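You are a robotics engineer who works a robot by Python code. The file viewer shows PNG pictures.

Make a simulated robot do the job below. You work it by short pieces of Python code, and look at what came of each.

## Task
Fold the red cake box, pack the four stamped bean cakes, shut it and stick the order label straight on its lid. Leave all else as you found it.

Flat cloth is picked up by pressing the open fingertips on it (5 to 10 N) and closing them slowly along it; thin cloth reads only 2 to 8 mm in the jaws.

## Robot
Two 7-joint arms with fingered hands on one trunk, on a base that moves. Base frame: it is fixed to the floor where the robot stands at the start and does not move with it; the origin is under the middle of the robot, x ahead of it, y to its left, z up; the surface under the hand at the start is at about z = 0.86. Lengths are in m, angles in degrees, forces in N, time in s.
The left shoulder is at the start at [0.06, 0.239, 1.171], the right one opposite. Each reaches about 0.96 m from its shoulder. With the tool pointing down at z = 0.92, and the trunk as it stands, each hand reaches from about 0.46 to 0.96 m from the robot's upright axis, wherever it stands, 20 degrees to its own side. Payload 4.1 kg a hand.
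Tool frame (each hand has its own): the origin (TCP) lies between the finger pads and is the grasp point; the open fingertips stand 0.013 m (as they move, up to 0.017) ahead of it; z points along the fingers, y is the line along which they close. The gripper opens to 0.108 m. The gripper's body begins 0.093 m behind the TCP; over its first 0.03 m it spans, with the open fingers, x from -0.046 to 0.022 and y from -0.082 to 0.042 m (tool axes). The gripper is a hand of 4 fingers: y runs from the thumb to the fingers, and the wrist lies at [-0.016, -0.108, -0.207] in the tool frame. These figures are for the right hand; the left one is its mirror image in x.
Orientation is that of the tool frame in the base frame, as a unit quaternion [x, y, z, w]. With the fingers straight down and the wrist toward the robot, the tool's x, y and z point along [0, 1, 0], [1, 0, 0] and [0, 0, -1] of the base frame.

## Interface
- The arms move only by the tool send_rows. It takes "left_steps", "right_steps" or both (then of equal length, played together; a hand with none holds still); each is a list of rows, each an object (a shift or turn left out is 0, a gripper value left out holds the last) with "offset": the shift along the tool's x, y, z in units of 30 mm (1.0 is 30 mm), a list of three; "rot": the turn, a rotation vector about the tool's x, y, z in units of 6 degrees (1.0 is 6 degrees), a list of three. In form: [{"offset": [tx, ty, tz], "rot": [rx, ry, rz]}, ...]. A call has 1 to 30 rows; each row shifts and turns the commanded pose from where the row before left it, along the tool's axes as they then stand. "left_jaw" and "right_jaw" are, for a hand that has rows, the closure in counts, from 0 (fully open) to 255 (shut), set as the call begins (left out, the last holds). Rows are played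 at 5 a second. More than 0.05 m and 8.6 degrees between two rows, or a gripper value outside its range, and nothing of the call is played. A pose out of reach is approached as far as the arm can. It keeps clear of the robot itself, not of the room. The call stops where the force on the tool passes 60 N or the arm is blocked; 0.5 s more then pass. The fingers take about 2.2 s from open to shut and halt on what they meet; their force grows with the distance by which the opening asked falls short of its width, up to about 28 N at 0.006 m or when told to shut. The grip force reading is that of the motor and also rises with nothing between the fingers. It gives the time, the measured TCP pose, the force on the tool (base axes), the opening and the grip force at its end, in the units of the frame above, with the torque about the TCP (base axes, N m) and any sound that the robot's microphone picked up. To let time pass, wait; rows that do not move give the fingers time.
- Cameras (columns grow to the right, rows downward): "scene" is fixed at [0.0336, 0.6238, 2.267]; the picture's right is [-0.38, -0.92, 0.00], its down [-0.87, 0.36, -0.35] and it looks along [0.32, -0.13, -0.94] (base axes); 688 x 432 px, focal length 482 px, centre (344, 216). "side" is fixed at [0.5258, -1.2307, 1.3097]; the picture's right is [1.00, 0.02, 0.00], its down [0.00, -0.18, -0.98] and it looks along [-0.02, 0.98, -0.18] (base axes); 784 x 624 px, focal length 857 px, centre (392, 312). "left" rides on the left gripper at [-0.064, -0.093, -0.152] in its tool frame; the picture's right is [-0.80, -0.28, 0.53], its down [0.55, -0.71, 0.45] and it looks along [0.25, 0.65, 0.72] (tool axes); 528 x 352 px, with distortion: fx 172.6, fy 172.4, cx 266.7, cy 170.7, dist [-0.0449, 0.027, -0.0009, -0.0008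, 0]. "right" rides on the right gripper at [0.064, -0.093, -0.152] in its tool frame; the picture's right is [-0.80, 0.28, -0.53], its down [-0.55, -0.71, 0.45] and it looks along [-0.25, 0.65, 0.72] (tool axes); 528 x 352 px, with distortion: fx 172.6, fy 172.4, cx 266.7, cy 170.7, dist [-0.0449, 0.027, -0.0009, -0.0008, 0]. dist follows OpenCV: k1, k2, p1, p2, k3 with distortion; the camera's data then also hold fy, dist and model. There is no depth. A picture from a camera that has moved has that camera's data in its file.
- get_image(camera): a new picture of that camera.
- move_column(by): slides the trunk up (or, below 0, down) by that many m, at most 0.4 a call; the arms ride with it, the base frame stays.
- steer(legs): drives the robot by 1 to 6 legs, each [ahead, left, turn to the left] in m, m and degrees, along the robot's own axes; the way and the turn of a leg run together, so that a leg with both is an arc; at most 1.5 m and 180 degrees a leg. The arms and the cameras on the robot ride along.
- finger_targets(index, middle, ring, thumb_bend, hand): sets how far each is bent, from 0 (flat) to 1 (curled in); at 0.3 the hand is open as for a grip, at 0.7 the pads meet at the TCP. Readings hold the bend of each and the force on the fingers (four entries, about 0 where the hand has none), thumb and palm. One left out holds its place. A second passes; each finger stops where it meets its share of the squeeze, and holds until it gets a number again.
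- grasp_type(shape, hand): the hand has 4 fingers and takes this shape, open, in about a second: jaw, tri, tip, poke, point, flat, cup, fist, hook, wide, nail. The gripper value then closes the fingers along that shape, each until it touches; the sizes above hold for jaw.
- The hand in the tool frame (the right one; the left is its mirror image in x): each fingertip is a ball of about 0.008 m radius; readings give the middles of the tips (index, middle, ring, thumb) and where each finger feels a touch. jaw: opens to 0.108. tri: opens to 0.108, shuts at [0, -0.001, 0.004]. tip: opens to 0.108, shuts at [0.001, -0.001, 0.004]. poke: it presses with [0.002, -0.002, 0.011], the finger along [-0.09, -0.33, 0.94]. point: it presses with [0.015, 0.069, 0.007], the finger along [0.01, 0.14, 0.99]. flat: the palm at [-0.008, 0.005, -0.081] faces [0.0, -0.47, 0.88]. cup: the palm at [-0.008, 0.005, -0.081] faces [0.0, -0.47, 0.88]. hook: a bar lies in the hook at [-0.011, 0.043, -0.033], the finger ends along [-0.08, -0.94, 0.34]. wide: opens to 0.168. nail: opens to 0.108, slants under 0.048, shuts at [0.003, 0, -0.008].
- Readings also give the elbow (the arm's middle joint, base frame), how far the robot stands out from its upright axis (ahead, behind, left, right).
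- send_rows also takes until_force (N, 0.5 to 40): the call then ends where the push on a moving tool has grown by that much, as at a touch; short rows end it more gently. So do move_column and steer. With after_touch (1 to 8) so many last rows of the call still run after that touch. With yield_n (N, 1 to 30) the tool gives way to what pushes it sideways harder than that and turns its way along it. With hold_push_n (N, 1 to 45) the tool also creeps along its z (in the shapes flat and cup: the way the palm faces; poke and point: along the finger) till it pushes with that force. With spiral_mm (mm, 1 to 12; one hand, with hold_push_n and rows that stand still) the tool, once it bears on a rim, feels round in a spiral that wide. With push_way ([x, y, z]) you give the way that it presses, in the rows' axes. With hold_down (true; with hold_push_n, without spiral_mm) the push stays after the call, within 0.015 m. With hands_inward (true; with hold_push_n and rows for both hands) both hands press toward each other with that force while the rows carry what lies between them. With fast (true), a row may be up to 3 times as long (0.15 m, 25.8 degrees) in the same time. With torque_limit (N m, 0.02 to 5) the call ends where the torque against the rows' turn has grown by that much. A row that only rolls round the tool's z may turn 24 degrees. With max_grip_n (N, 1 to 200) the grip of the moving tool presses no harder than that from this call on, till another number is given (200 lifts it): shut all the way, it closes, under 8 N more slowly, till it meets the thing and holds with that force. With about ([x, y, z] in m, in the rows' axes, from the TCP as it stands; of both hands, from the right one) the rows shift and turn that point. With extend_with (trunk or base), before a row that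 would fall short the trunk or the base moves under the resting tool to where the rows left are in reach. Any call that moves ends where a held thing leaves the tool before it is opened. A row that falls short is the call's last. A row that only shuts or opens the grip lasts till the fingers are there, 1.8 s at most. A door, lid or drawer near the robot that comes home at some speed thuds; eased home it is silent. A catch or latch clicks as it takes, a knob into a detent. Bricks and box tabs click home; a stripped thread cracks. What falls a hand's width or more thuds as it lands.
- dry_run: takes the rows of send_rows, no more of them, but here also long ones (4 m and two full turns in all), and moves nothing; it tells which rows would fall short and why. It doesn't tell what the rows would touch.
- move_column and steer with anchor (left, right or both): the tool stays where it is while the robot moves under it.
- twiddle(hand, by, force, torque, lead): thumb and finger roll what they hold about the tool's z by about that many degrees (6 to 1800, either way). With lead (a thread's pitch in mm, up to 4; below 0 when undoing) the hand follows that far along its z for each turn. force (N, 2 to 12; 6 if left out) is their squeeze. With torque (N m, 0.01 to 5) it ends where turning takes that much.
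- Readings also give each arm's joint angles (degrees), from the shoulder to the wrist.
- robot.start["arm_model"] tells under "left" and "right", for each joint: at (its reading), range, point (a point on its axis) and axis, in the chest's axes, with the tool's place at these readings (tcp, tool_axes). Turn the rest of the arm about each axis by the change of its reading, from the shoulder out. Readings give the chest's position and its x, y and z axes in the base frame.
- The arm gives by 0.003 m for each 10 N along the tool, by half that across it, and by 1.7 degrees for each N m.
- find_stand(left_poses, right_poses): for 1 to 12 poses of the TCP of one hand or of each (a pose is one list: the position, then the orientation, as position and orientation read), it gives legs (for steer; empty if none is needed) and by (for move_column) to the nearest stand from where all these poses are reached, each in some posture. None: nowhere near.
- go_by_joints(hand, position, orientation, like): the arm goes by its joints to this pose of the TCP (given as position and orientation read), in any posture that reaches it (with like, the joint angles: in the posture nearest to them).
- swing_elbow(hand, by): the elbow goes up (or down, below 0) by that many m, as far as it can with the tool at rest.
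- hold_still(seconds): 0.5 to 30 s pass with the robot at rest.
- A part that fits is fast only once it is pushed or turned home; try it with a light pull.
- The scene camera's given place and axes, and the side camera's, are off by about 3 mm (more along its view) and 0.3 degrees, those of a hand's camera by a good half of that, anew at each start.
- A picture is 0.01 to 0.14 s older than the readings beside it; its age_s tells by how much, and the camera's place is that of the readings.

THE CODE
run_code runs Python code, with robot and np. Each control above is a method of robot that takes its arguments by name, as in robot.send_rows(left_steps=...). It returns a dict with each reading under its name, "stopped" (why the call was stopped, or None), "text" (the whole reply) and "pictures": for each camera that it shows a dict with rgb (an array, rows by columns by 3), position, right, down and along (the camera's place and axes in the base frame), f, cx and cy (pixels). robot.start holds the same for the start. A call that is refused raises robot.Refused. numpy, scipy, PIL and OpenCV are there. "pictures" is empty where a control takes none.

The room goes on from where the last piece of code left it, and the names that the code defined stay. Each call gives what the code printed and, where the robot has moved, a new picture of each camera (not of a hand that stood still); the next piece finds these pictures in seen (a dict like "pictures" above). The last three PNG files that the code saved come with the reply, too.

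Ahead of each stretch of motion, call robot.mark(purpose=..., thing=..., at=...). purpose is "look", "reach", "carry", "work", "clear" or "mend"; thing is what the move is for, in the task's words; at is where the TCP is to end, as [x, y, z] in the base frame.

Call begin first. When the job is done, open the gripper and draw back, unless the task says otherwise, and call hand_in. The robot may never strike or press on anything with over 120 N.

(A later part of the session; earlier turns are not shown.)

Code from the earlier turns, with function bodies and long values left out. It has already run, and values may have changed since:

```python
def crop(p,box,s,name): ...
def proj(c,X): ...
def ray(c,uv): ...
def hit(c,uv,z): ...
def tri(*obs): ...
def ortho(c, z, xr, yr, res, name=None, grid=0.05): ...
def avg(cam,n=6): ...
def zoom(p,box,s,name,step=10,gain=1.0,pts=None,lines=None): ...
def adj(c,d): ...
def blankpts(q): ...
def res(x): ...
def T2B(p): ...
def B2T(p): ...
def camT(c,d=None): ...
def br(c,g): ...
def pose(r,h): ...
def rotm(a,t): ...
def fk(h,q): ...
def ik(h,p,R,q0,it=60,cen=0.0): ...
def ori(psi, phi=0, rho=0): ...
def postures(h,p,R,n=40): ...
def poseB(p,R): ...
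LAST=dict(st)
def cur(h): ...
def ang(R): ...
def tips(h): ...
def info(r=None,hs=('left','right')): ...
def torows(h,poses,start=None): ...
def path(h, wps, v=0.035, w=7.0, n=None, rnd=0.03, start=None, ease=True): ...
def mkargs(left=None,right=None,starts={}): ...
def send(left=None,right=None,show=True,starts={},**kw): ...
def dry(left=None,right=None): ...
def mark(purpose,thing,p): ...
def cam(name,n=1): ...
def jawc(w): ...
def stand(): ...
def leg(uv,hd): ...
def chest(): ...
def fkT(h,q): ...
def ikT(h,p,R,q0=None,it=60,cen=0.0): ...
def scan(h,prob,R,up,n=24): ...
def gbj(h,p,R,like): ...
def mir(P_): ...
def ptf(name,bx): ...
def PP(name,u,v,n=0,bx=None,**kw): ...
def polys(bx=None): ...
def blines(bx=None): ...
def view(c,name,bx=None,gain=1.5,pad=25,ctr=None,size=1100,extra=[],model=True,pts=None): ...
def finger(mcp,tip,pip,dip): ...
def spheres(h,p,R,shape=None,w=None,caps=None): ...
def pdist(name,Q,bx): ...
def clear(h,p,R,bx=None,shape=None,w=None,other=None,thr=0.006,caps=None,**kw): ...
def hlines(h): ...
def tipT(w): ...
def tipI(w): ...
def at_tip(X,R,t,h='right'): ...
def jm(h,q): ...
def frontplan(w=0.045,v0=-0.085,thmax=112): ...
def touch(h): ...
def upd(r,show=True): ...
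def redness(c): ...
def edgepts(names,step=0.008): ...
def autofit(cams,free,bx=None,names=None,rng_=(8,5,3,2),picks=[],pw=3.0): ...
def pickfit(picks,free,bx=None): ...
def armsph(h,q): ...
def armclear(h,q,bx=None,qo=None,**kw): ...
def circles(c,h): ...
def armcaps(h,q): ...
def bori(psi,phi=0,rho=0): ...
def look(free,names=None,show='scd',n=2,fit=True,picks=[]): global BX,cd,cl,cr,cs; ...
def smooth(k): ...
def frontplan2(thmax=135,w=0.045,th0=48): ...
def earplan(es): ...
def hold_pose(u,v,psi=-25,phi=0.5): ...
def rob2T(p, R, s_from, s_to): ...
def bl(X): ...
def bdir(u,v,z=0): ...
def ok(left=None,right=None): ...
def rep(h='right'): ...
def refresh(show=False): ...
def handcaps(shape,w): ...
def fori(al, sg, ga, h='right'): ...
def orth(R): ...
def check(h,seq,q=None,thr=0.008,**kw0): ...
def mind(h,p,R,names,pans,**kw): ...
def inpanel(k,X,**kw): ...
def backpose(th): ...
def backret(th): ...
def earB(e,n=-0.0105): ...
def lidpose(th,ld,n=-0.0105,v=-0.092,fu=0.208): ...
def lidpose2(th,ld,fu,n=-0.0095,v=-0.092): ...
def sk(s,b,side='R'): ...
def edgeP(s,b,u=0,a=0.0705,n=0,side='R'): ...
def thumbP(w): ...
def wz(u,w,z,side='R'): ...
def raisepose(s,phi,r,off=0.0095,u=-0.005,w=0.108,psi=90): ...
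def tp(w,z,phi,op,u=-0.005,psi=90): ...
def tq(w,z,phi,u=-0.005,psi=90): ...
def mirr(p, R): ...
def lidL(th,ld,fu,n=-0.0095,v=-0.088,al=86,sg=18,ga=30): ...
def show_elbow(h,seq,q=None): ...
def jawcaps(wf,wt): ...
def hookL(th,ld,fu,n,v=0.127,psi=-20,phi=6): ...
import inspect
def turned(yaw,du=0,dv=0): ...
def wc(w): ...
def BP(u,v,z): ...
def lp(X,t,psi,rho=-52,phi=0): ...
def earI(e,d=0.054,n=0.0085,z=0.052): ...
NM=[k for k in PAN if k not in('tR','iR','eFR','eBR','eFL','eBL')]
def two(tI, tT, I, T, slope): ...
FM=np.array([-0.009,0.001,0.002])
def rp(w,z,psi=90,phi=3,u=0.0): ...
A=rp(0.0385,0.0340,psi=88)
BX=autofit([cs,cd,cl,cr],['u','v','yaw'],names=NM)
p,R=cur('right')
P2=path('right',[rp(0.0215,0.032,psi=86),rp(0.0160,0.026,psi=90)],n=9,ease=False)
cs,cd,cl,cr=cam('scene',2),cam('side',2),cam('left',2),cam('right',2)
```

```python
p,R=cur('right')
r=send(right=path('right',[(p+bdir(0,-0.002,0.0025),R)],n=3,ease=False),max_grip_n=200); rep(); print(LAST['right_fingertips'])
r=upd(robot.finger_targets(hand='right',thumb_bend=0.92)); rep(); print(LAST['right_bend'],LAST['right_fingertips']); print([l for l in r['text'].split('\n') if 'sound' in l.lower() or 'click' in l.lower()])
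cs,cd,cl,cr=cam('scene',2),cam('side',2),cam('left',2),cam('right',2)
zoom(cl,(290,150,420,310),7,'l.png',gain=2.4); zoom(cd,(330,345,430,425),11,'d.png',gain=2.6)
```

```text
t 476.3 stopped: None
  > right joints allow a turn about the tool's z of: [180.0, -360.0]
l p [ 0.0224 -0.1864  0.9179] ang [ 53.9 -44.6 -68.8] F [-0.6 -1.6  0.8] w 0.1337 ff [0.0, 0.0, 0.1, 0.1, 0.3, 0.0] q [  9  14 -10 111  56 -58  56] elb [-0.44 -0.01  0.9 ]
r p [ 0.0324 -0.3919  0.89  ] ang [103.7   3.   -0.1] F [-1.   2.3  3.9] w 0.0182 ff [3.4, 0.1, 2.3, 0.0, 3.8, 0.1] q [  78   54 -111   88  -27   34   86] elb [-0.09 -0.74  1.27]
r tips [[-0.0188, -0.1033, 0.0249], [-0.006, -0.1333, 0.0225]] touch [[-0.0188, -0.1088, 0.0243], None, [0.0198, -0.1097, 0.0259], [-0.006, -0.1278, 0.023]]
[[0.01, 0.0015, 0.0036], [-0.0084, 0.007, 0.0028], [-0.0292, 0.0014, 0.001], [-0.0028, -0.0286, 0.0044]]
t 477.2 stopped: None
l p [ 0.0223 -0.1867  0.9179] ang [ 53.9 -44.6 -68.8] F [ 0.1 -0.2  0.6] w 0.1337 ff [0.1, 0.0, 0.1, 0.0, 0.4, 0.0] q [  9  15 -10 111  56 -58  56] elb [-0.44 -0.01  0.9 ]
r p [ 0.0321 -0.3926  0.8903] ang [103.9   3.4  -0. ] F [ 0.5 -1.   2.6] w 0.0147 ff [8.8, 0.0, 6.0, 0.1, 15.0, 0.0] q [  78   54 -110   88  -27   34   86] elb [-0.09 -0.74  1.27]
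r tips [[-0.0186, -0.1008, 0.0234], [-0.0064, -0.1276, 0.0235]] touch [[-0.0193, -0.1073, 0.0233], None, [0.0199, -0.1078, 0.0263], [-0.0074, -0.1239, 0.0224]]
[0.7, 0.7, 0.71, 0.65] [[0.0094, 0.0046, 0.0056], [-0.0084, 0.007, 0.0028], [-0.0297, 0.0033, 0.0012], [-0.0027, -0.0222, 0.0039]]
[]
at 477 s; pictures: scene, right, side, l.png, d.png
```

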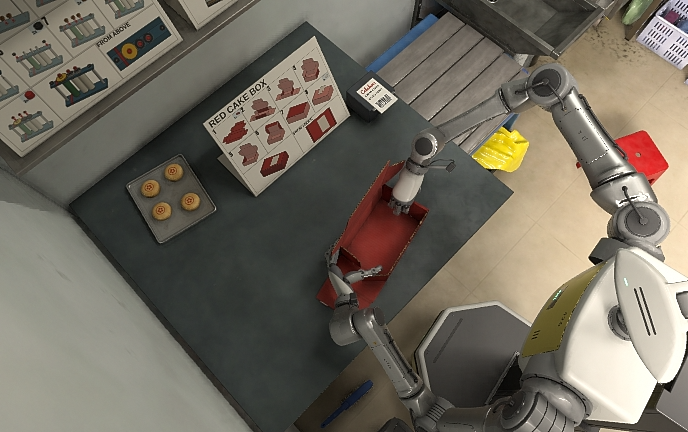

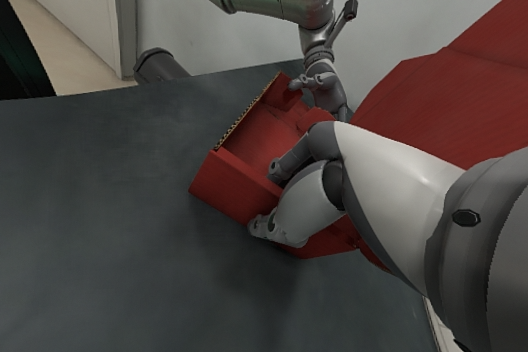

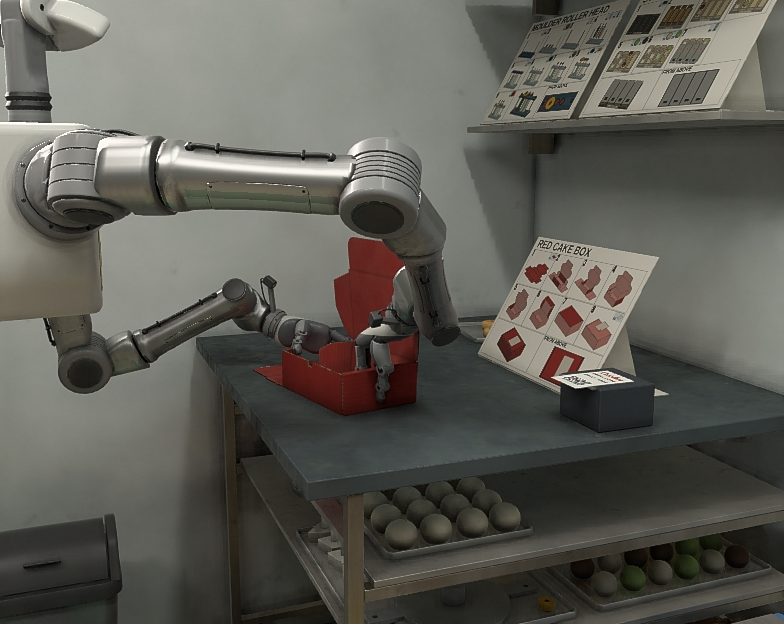

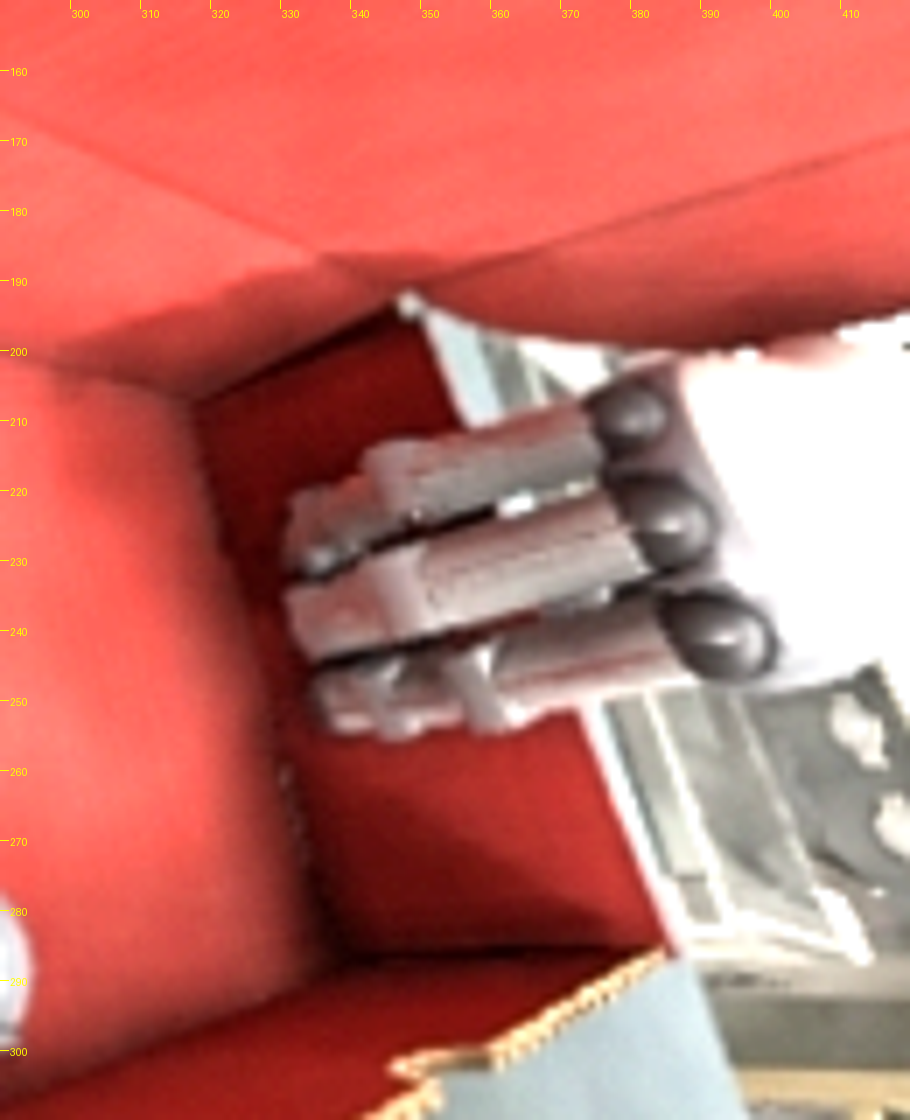

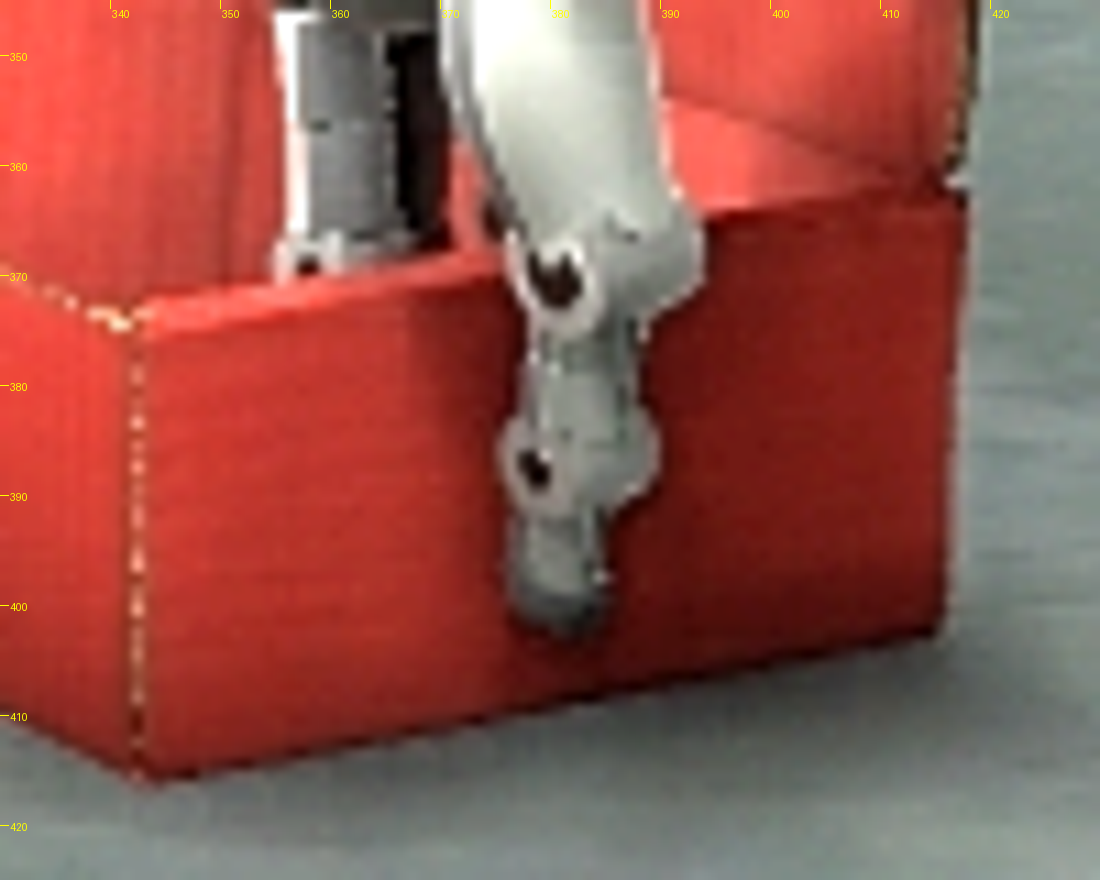

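```python
print(r['text'][:1500])
p,R=cur('right')
r=send(right=path('right',[(p+bdir(0,0,-0.009),R)],n=9,ease=False),until_force=24); rep(); print(LAST['right_bend'],LAST['right_fingertips'])
def snd(r): print([l for l in r['text'].split('\n') if any(k in l.lower() for k in('sound','click','heard','microphone'))], r.get('sound'),r.get('sounds'))
snd(r)
cs,cd,cl,cr=cam('scene',2),cam('side',2),cam('left',2),cam('right',2)
zoom(cl,(290,150,420,310),7,'l.png',gain=2.4); zoom(cd,(330,345,430,425),11,'d.png',gain=2.6)
```

```text
time_s: 477.2
left_position: [0.3765, 0.4454, 0.9179]
left_orientation: [0.305, 0.732, -0.374, 0.481]
left_wrist_force: [0.2, -0.1, 0.6]
left_mean force: [0.17, 0.05, -0.04]
left_wrist_torque: [0.0, 0.05, 0.0]
left_width: 0.1337
left_gripper_force: 0.2
left_shape: fingers
left_bend: [0.23, 0.24, 0.22, 0.0]
left_finger forces: [0.1, 0.0, 0.1, 0.0, 0.4, 0.0]
left_fingertips: [[-0.0096, 0.0731, -0.0008], [0.0094, 0.0737, -0.003], [0.028, 0.0746, -0.0073], [0.0091, -0.0759, -0.0051]]
left_touch: [-, -, -, [0.0149, -0.0719, -0.03]]
left_joint angles: [9.1, 14.6, -9.9, 111.4, 56.2, -58.0, 56.5]
left_elbow: [-0.1216, 0.4349, 0.9022]
right_position: [0.4635, 0.2585, 0.8903]
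right_orientation: [-0.31, 0.95, 0.028, -0.009]
right_wrist_force: [0.8, -0.7, 2.6]
right_mean force: [0.31, -0.36, 3.13]
right_wrist_torque: [0.01, 0.0, 0.05]
right_width: 0.0147
right_gripper_force: 15.0
right_shape: fingers
right_bend: [0.7, 0.7, 0.71, 0.65]
right_finger forces: [8.8, 0.0, 6.0, 0.1, 15.0, 0.0]
right_fingertips: [[0.0094, 0.0046, 0.0056], [-0.0084, 0.007, 0.0028], [-0.0297, 0.0033, 0.0012], [-0.0027, -0.0222, 0.0039]]
right_touch: [[0.0101, -0.0019, 0.0053], -, [-0.0291, -0.0024, 0.0023], [-0.0017, -0.0185, 0.0052]]
right_joint angles: [78.2, 54.3, -110.5, 87.5, -27.3, 33.9, 85.7]
right_elbow: [0.4876, -0.1118, 1.2685]
trunk travel left (down, up): [-0.77, 0.17]
robot x, y, heading: [-0.0937, 0.0682, 31.4]
stands out: [0.687, 0.289, 0.394, 0.541]
chest position: [-0.0912, 0.0701, 1.2636]
chest a
t 479.5 stopped: None
  > right joints allow a turn about the tool's z of: [180.0, -360.0]
l p [ 0.0215 -0.1866  0.9184] ang [ 53.9 -44.6 -68.8] F [-1.  -0.3  1. ] w 0.1336 ff [0.1, 0.0, 0.0, 0.1, 0.3, 0.0] q [  9  15 -10 111  56 -58  56] elb [-0.44 -0.01  0.9 ]
r p [ 0.033  -0.3922  0.889 ] ang [103.8   3.   -0.3] F [-2.9 -1.5 17.4] w 0.014 ff [9.4, 0.1, 8.6, 0.1, 17.1, 0.0] q [  78   54 -110   87  -27   34   85] elb [-0.08 -0.74  1.27]
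r tips [[-0.0177, -0.1006, 0.022], [-0.0073, -0.1278, 0.0224]] touch [[-0.0177, -0.1055, 0.0222], None, [0.0204, -0.1073, 0.0256], [-0.0067, -0.1223, 0.0224]]
[0.7, 0.7, 0.71, 0.62] [[0.0094, 0.0046, 0.0056], [-0.0084, 0.007, 0.0028], [-0.0297, 0.0033, 0.0012], [-0.001, -0.0226, 0.0038]]
[] None None
at 480 s; pictures: scene, side, l.png, d.png
```

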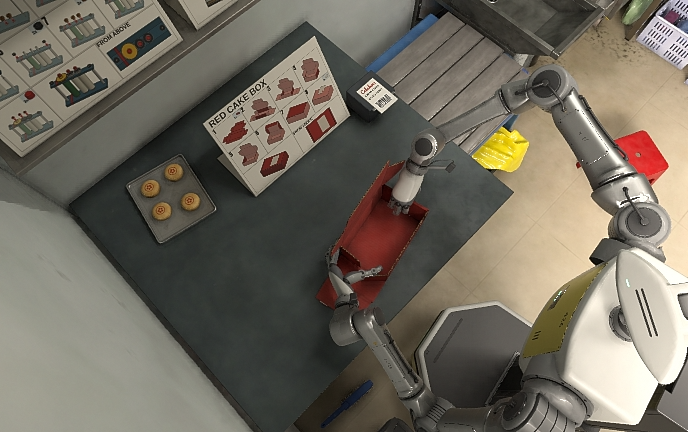

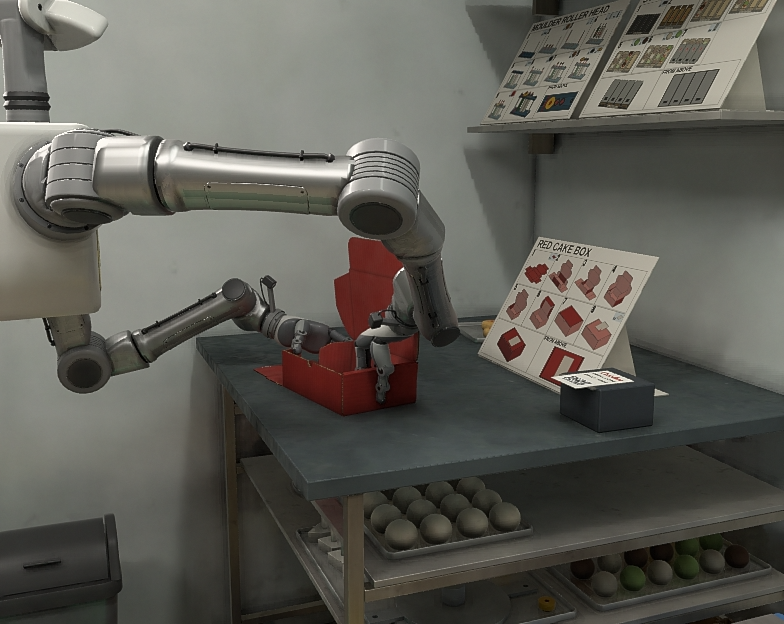

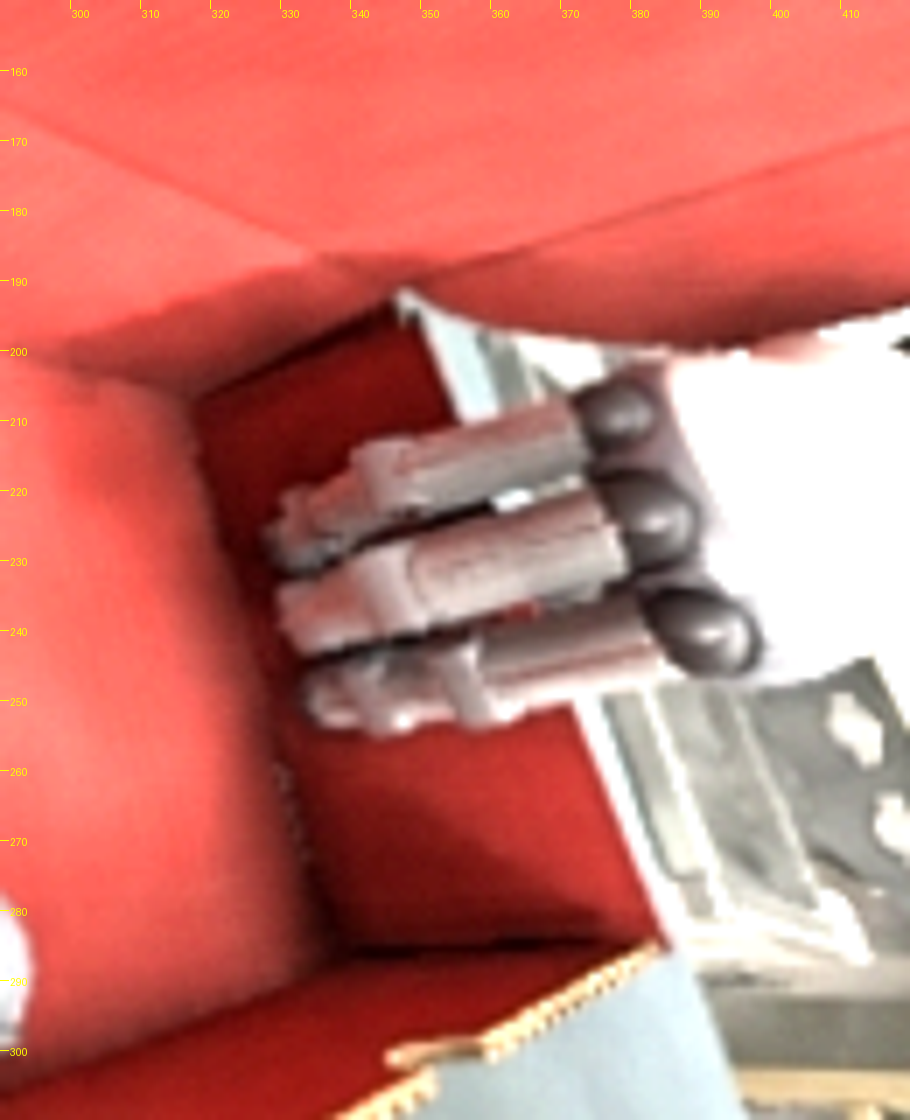

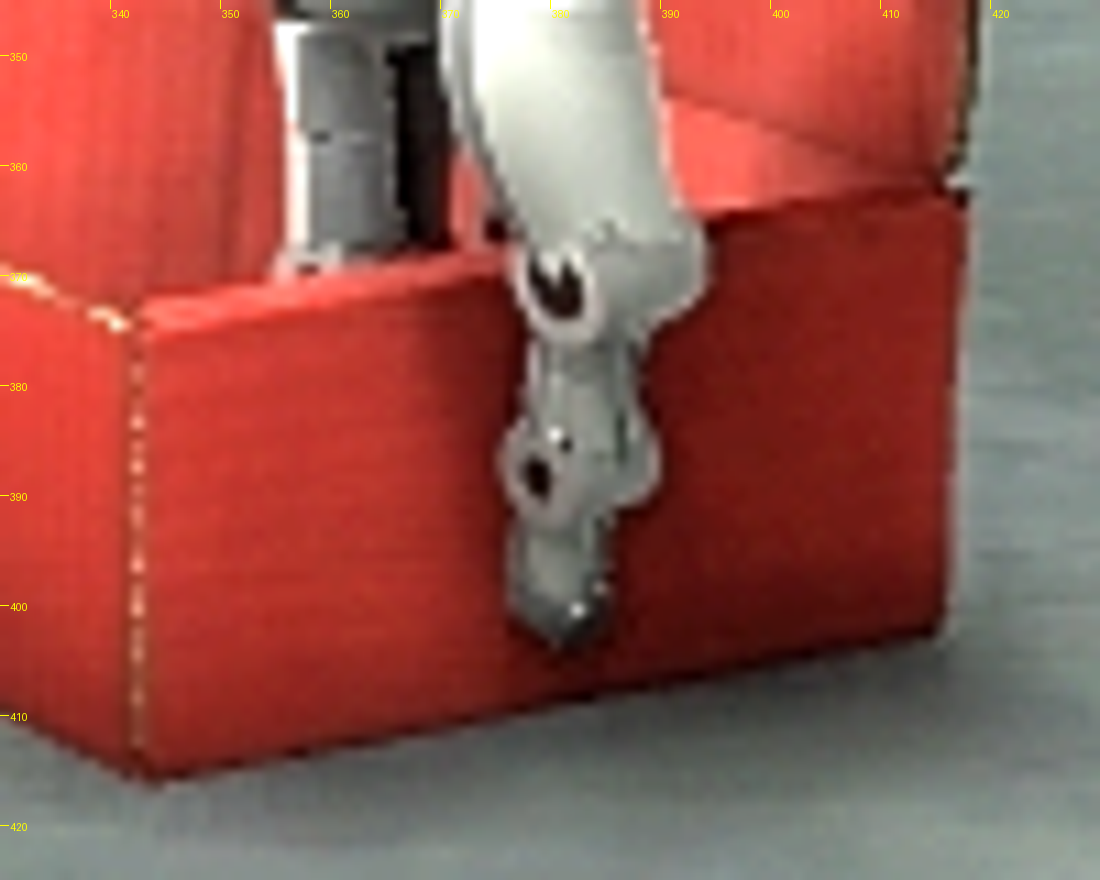

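```python
cs,cd,cl,cr=cam('scene',12),cam('side',6),cam('left',10),cam('right',6)
BX.update(u=0.0165,v=-0.288,front=90,back=85,lid=11,eFL=62)
BX=autofit([cs,cd],['u','v','yaw'],names=NM); rep()
def foot(al,t=70):
    kw=dict(sR=90,tR=t,iR=180-al-t)
    return [[PP('iR',a,-0.274,0.0,**kw) for a in (-0.056,-0.025)],[PP('iR',a,-0.274,0.0,**kw) for a in (0.025,0.056)]]
top=[[PP('sR',a,-0.1925,-0.0013) for a in (-0.078,0.078)]]
zoom(cs,(395,192,435,228),28,'a.png',gain=2.4,step=5,lines=foot(0)+foot(7)+top)
zoom(cs,(395,192,435,228),28,'b.png',gain=2.6,step=5)
zoom(cl,(315,245,365,295),20,'c.png',gain=3.5,step=5,lines=foot(0)+foot(7))
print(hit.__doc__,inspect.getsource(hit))
```

```text
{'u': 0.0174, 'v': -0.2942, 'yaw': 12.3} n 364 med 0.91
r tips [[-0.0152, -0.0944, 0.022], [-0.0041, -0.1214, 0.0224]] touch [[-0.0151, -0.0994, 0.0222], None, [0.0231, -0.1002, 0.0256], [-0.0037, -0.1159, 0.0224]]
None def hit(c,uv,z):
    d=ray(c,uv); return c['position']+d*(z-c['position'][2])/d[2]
at 480 s; pictures: a.png, b.png, c.png
```

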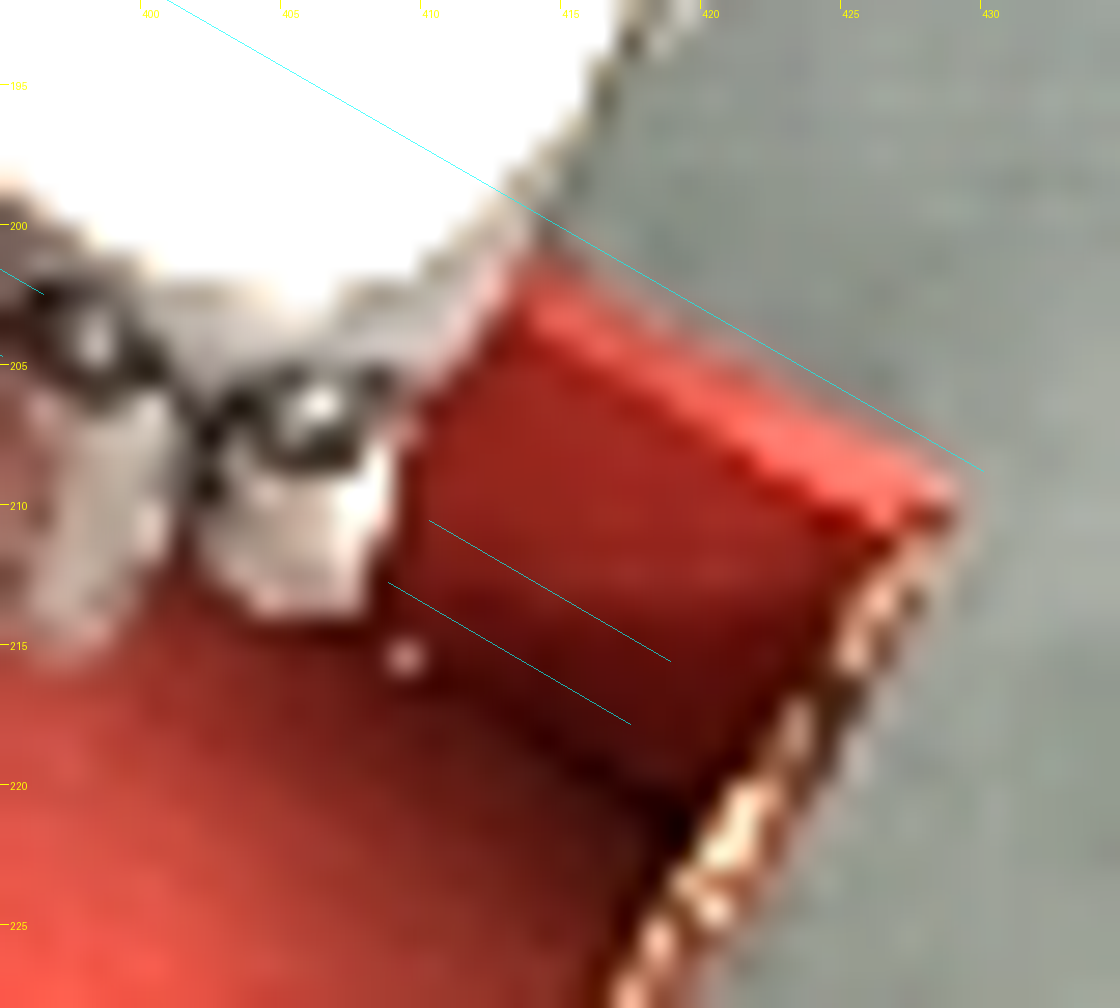

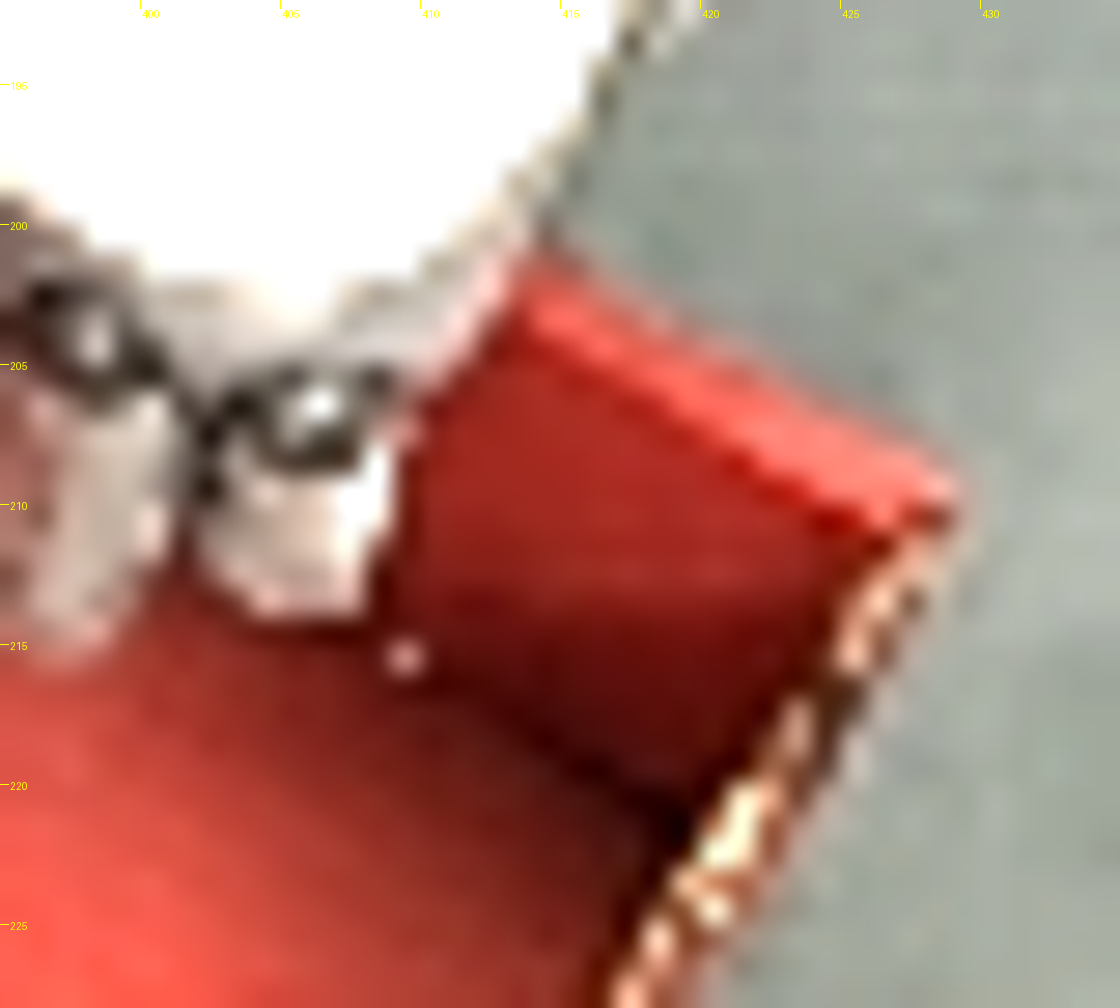

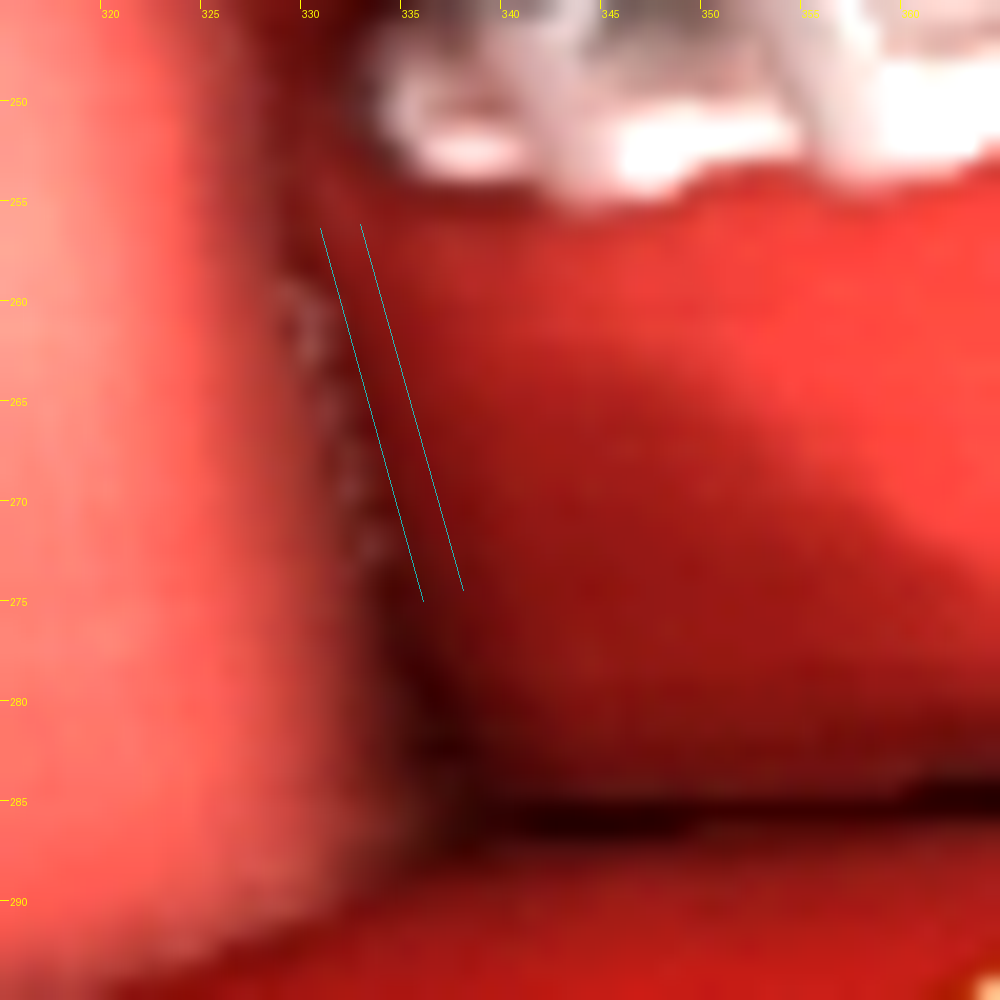

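```python
BX.update(u=0.0165,v=-0.2895)
def rollR(deg,dz=0,dv=0,piv=None):
    p,R=cur('right'); X=p+R@np.array(LAST['right_fingertips'][3] if piv is None else piv); Q=rotm(bdir(1,0,0),np.radians(deg))
    return (X+Q@(p-X)+bdir(0,dv,dz),Q@R)
A=rollR(10,dz=0.0065); print(A[1][:,2]@bdir(0,1,0))
P2=path('right',[rollR(1.5,dz=0.0065),A],n=8,ease=False,rnd=0.0005)
P2=[rollR(0,dz=0.0033),rollR(1,dz=0.0065)]+[rollR(a,dz=0.0065) for a in (2.5,4,5.5,7,8.5,10)]
r=send(right=P2); rep(); print(LAST['right_bend'],LAST['right_fingertips']); snd(r)
cs,cd,cl,cr=cam('scene',4),cam('side',2),cam('left',4),cam('right',2)
zoom(cl,(290,150,420,310),7,'l.png',gain=2.4); zoom(cd,(330,345,430,425),11,'d.png',gain=2.6); zoom(cs,(395,192,435,228),28,'b.png',gain=2.6,step=5)
```

```text
0.2258223020003827
t 481.6 stopped: None
  > right joints allow a turn about the tool's z of: [190.0, -360.0]
l p [ 0.0226 -0.1863  0.9181] ang [ 54.3 -44.8 -68.6] F [0.6 0.9 0.1] w 0.1351 ff [1.2, 0.0, 0.0, 0.0, 0.1, 0.0] q [  9  15 -10 112  56 -58  56] elb [-0.44 -0.01  0.9 ]
r p [ 0.0326 -0.3945  0.8909] ang [103.6  12.9  -0.3] F [-0.8 -1.5 -0.1] w 0.0092 ff [5.1, 0.0, 5.4, 0.1, 11.3, 0.0] q [  69   56 -102   86  -21   38   76] elb [-0.1  -0.77  1.23]
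r tips [[-0.0169, -0.1012, 0.0264], [-0.006, -0.122, 0.0227]] touch [[-0.0173, -0.106, 0.0265], None, [0.0217, -0.1068, 0.0288], [-0.0053, -0.1167, 0.0223]]
[0.7, 0.7, 0.71, 0.63] [[0.0101, 0.0043, 0.0039], [-0.0084, 0.007, 0.0028], [-0.0297, 0.0033, 0.0012], [-0.0003, -0.017, 0.0029]]
[] None None
at 482 s; pictures: scene, right, side, l.png, d.png, b.png
```

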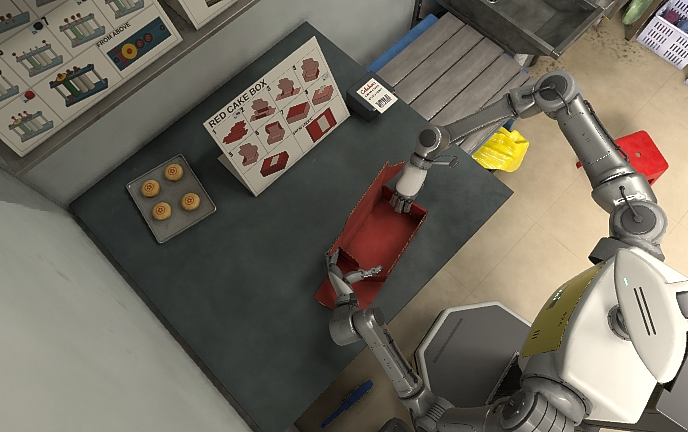

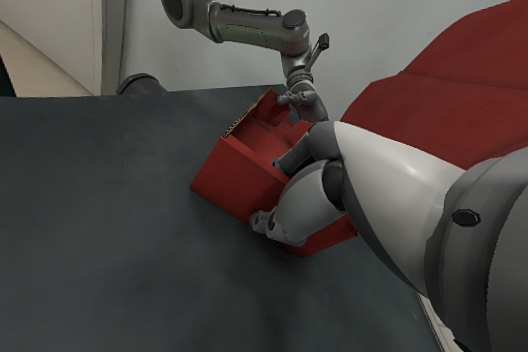

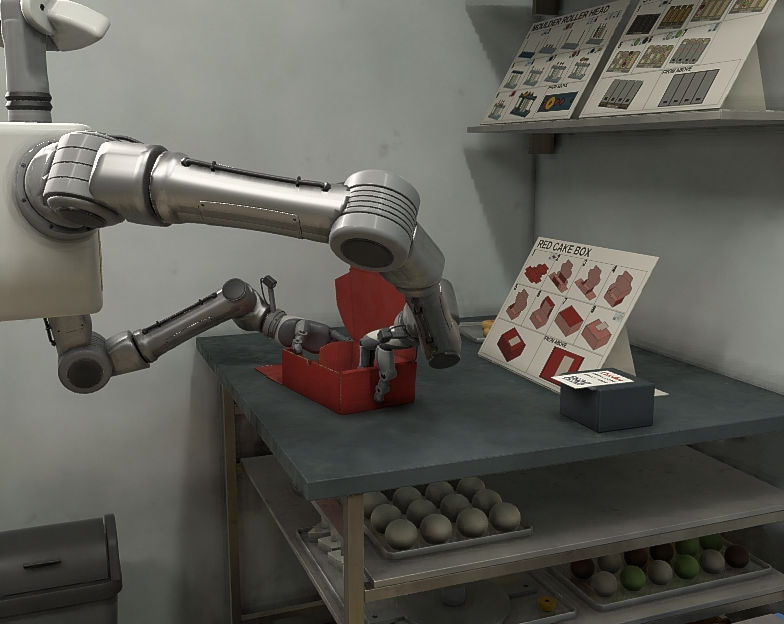

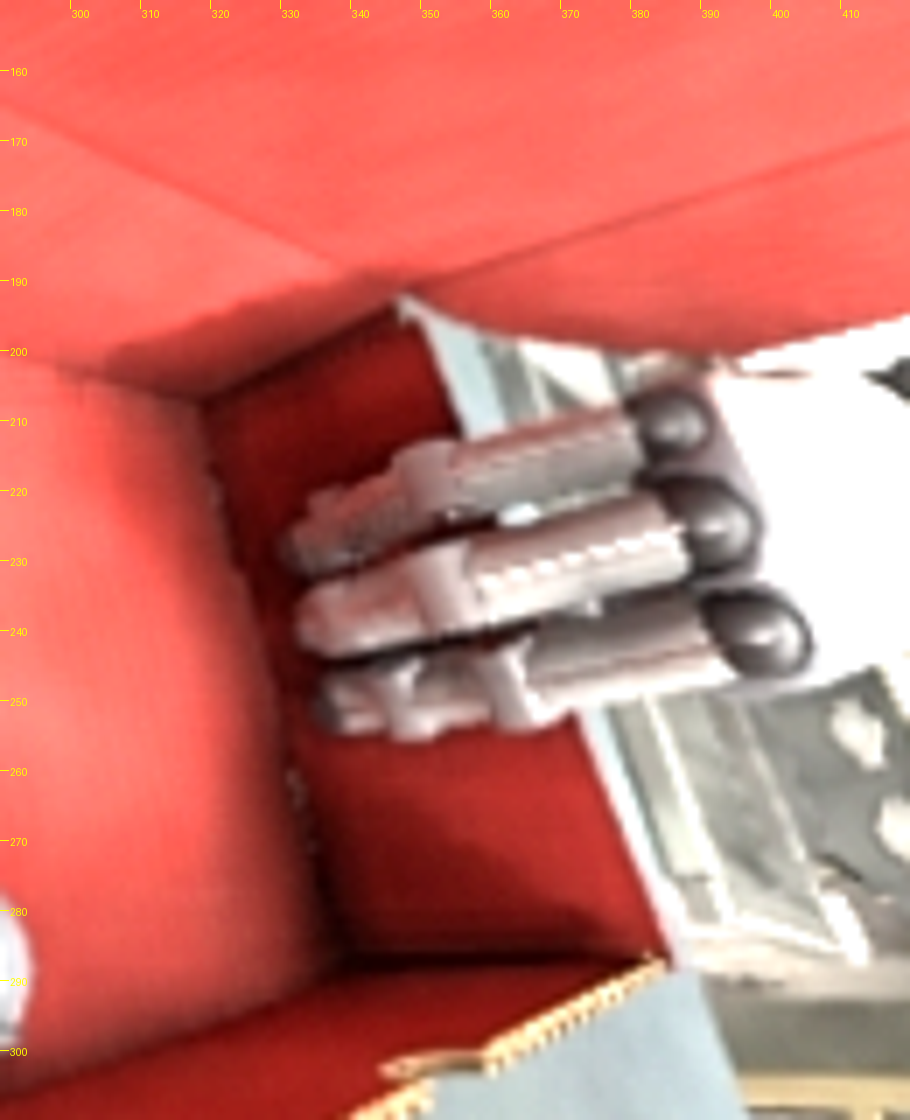

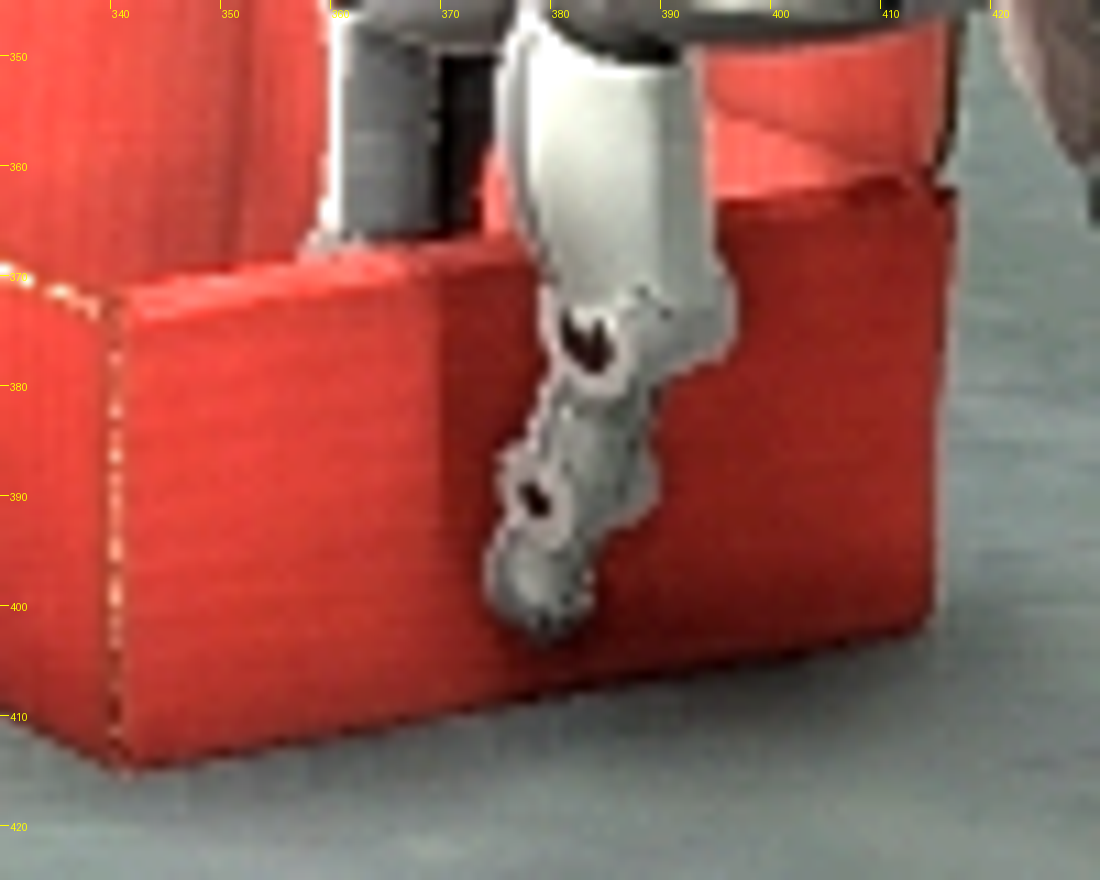

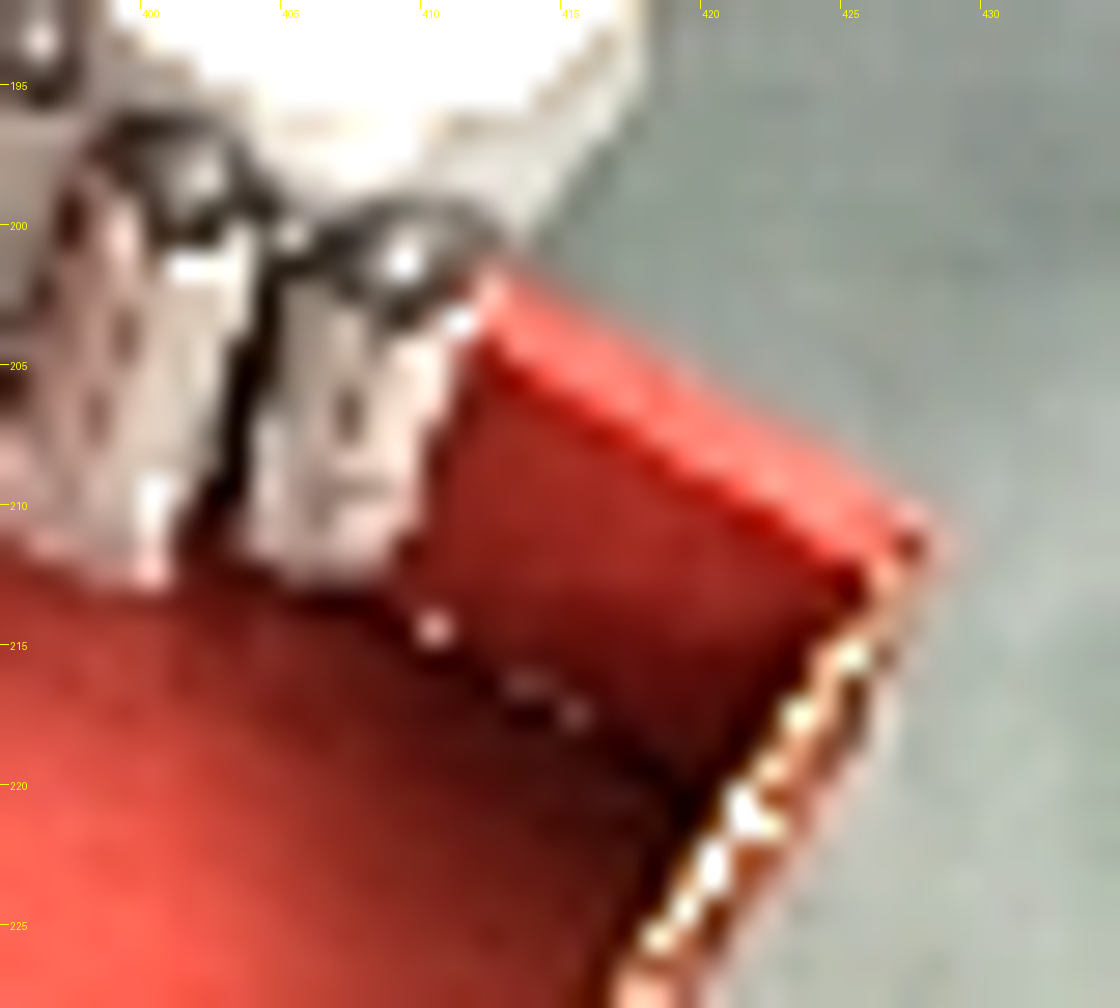

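```python
P2=[rollR(-a,dz=-d) for a,d in zip((2,4,6,8,10,12,14,16),(0.001,0.002,0.003,0.004,0.0045,0.005,0.0055,0.006))]
r=send(right=P2); rep(); print(LAST['right_bend'],LAST['right_fingertips']); snd(r); print([k for k in r if k not in LAST or 'sound' in k])
cs,cd,cl,cr=cam('scene',4),cam('side',2),cam('left',4),cam('right',2)
zoom(cl,(290,150,420,310),7,'l.png',gain=2.4); zoom(cd,(330,345,430,425),11,'d.png',gain=2.6); zoom(cs,(395,192,435,228),28,'b.png',gain=2.6,step=5)
```

```text
t 483.6 stopped: None
  > right joints allow a turn about the tool's z of: [170.0, -360.0]
  > heard: click, click
l p [ 0.0218 -0.1866  0.9182] ang [ 54.4 -45.2 -68.6] F [ 0.4  0.3 -0.5] w 0.1386 ff [0.2, 0.0, 0.1, 0.0, 0.3, 0.1] q [  9  14 -10 111  56 -58  56] elb [-0.44 -0.01  0.9 ]
r p [ 0.032  -0.3929  0.8855] ang [103.7  -3.1  -0.2] F [-0.6 -2.9 12.2] w 0.0081 ff [7.0, 0.0, 5.3, 0.0, 14.4, 0.1] q [  83   51 -116   87  -31   32   92] elb [-0.08 -0.72  1.29]
r tips [[-0.0171, -0.1005, 0.0197], [-0.0062, -0.1215, 0.0219]] touch [[-0.0169, -0.1059, 0.0191], None, [0.0208, -0.1081, 0.0227], [-0.0061, -0.1169, 0.022]]
[0.7, 0.7, 0.71, 0.63] [[0.0101, 0.0043, 0.0039], [-0.0084, 0.007, 0.0028], [-0.0293, 0.0007, -0.0002], [-0.0003, -0.017, 0.0029]]
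['heard: click, click'] None None
[]
at 484 s; pictures: scene, right, left, side, l.png, d.png, b.png
```

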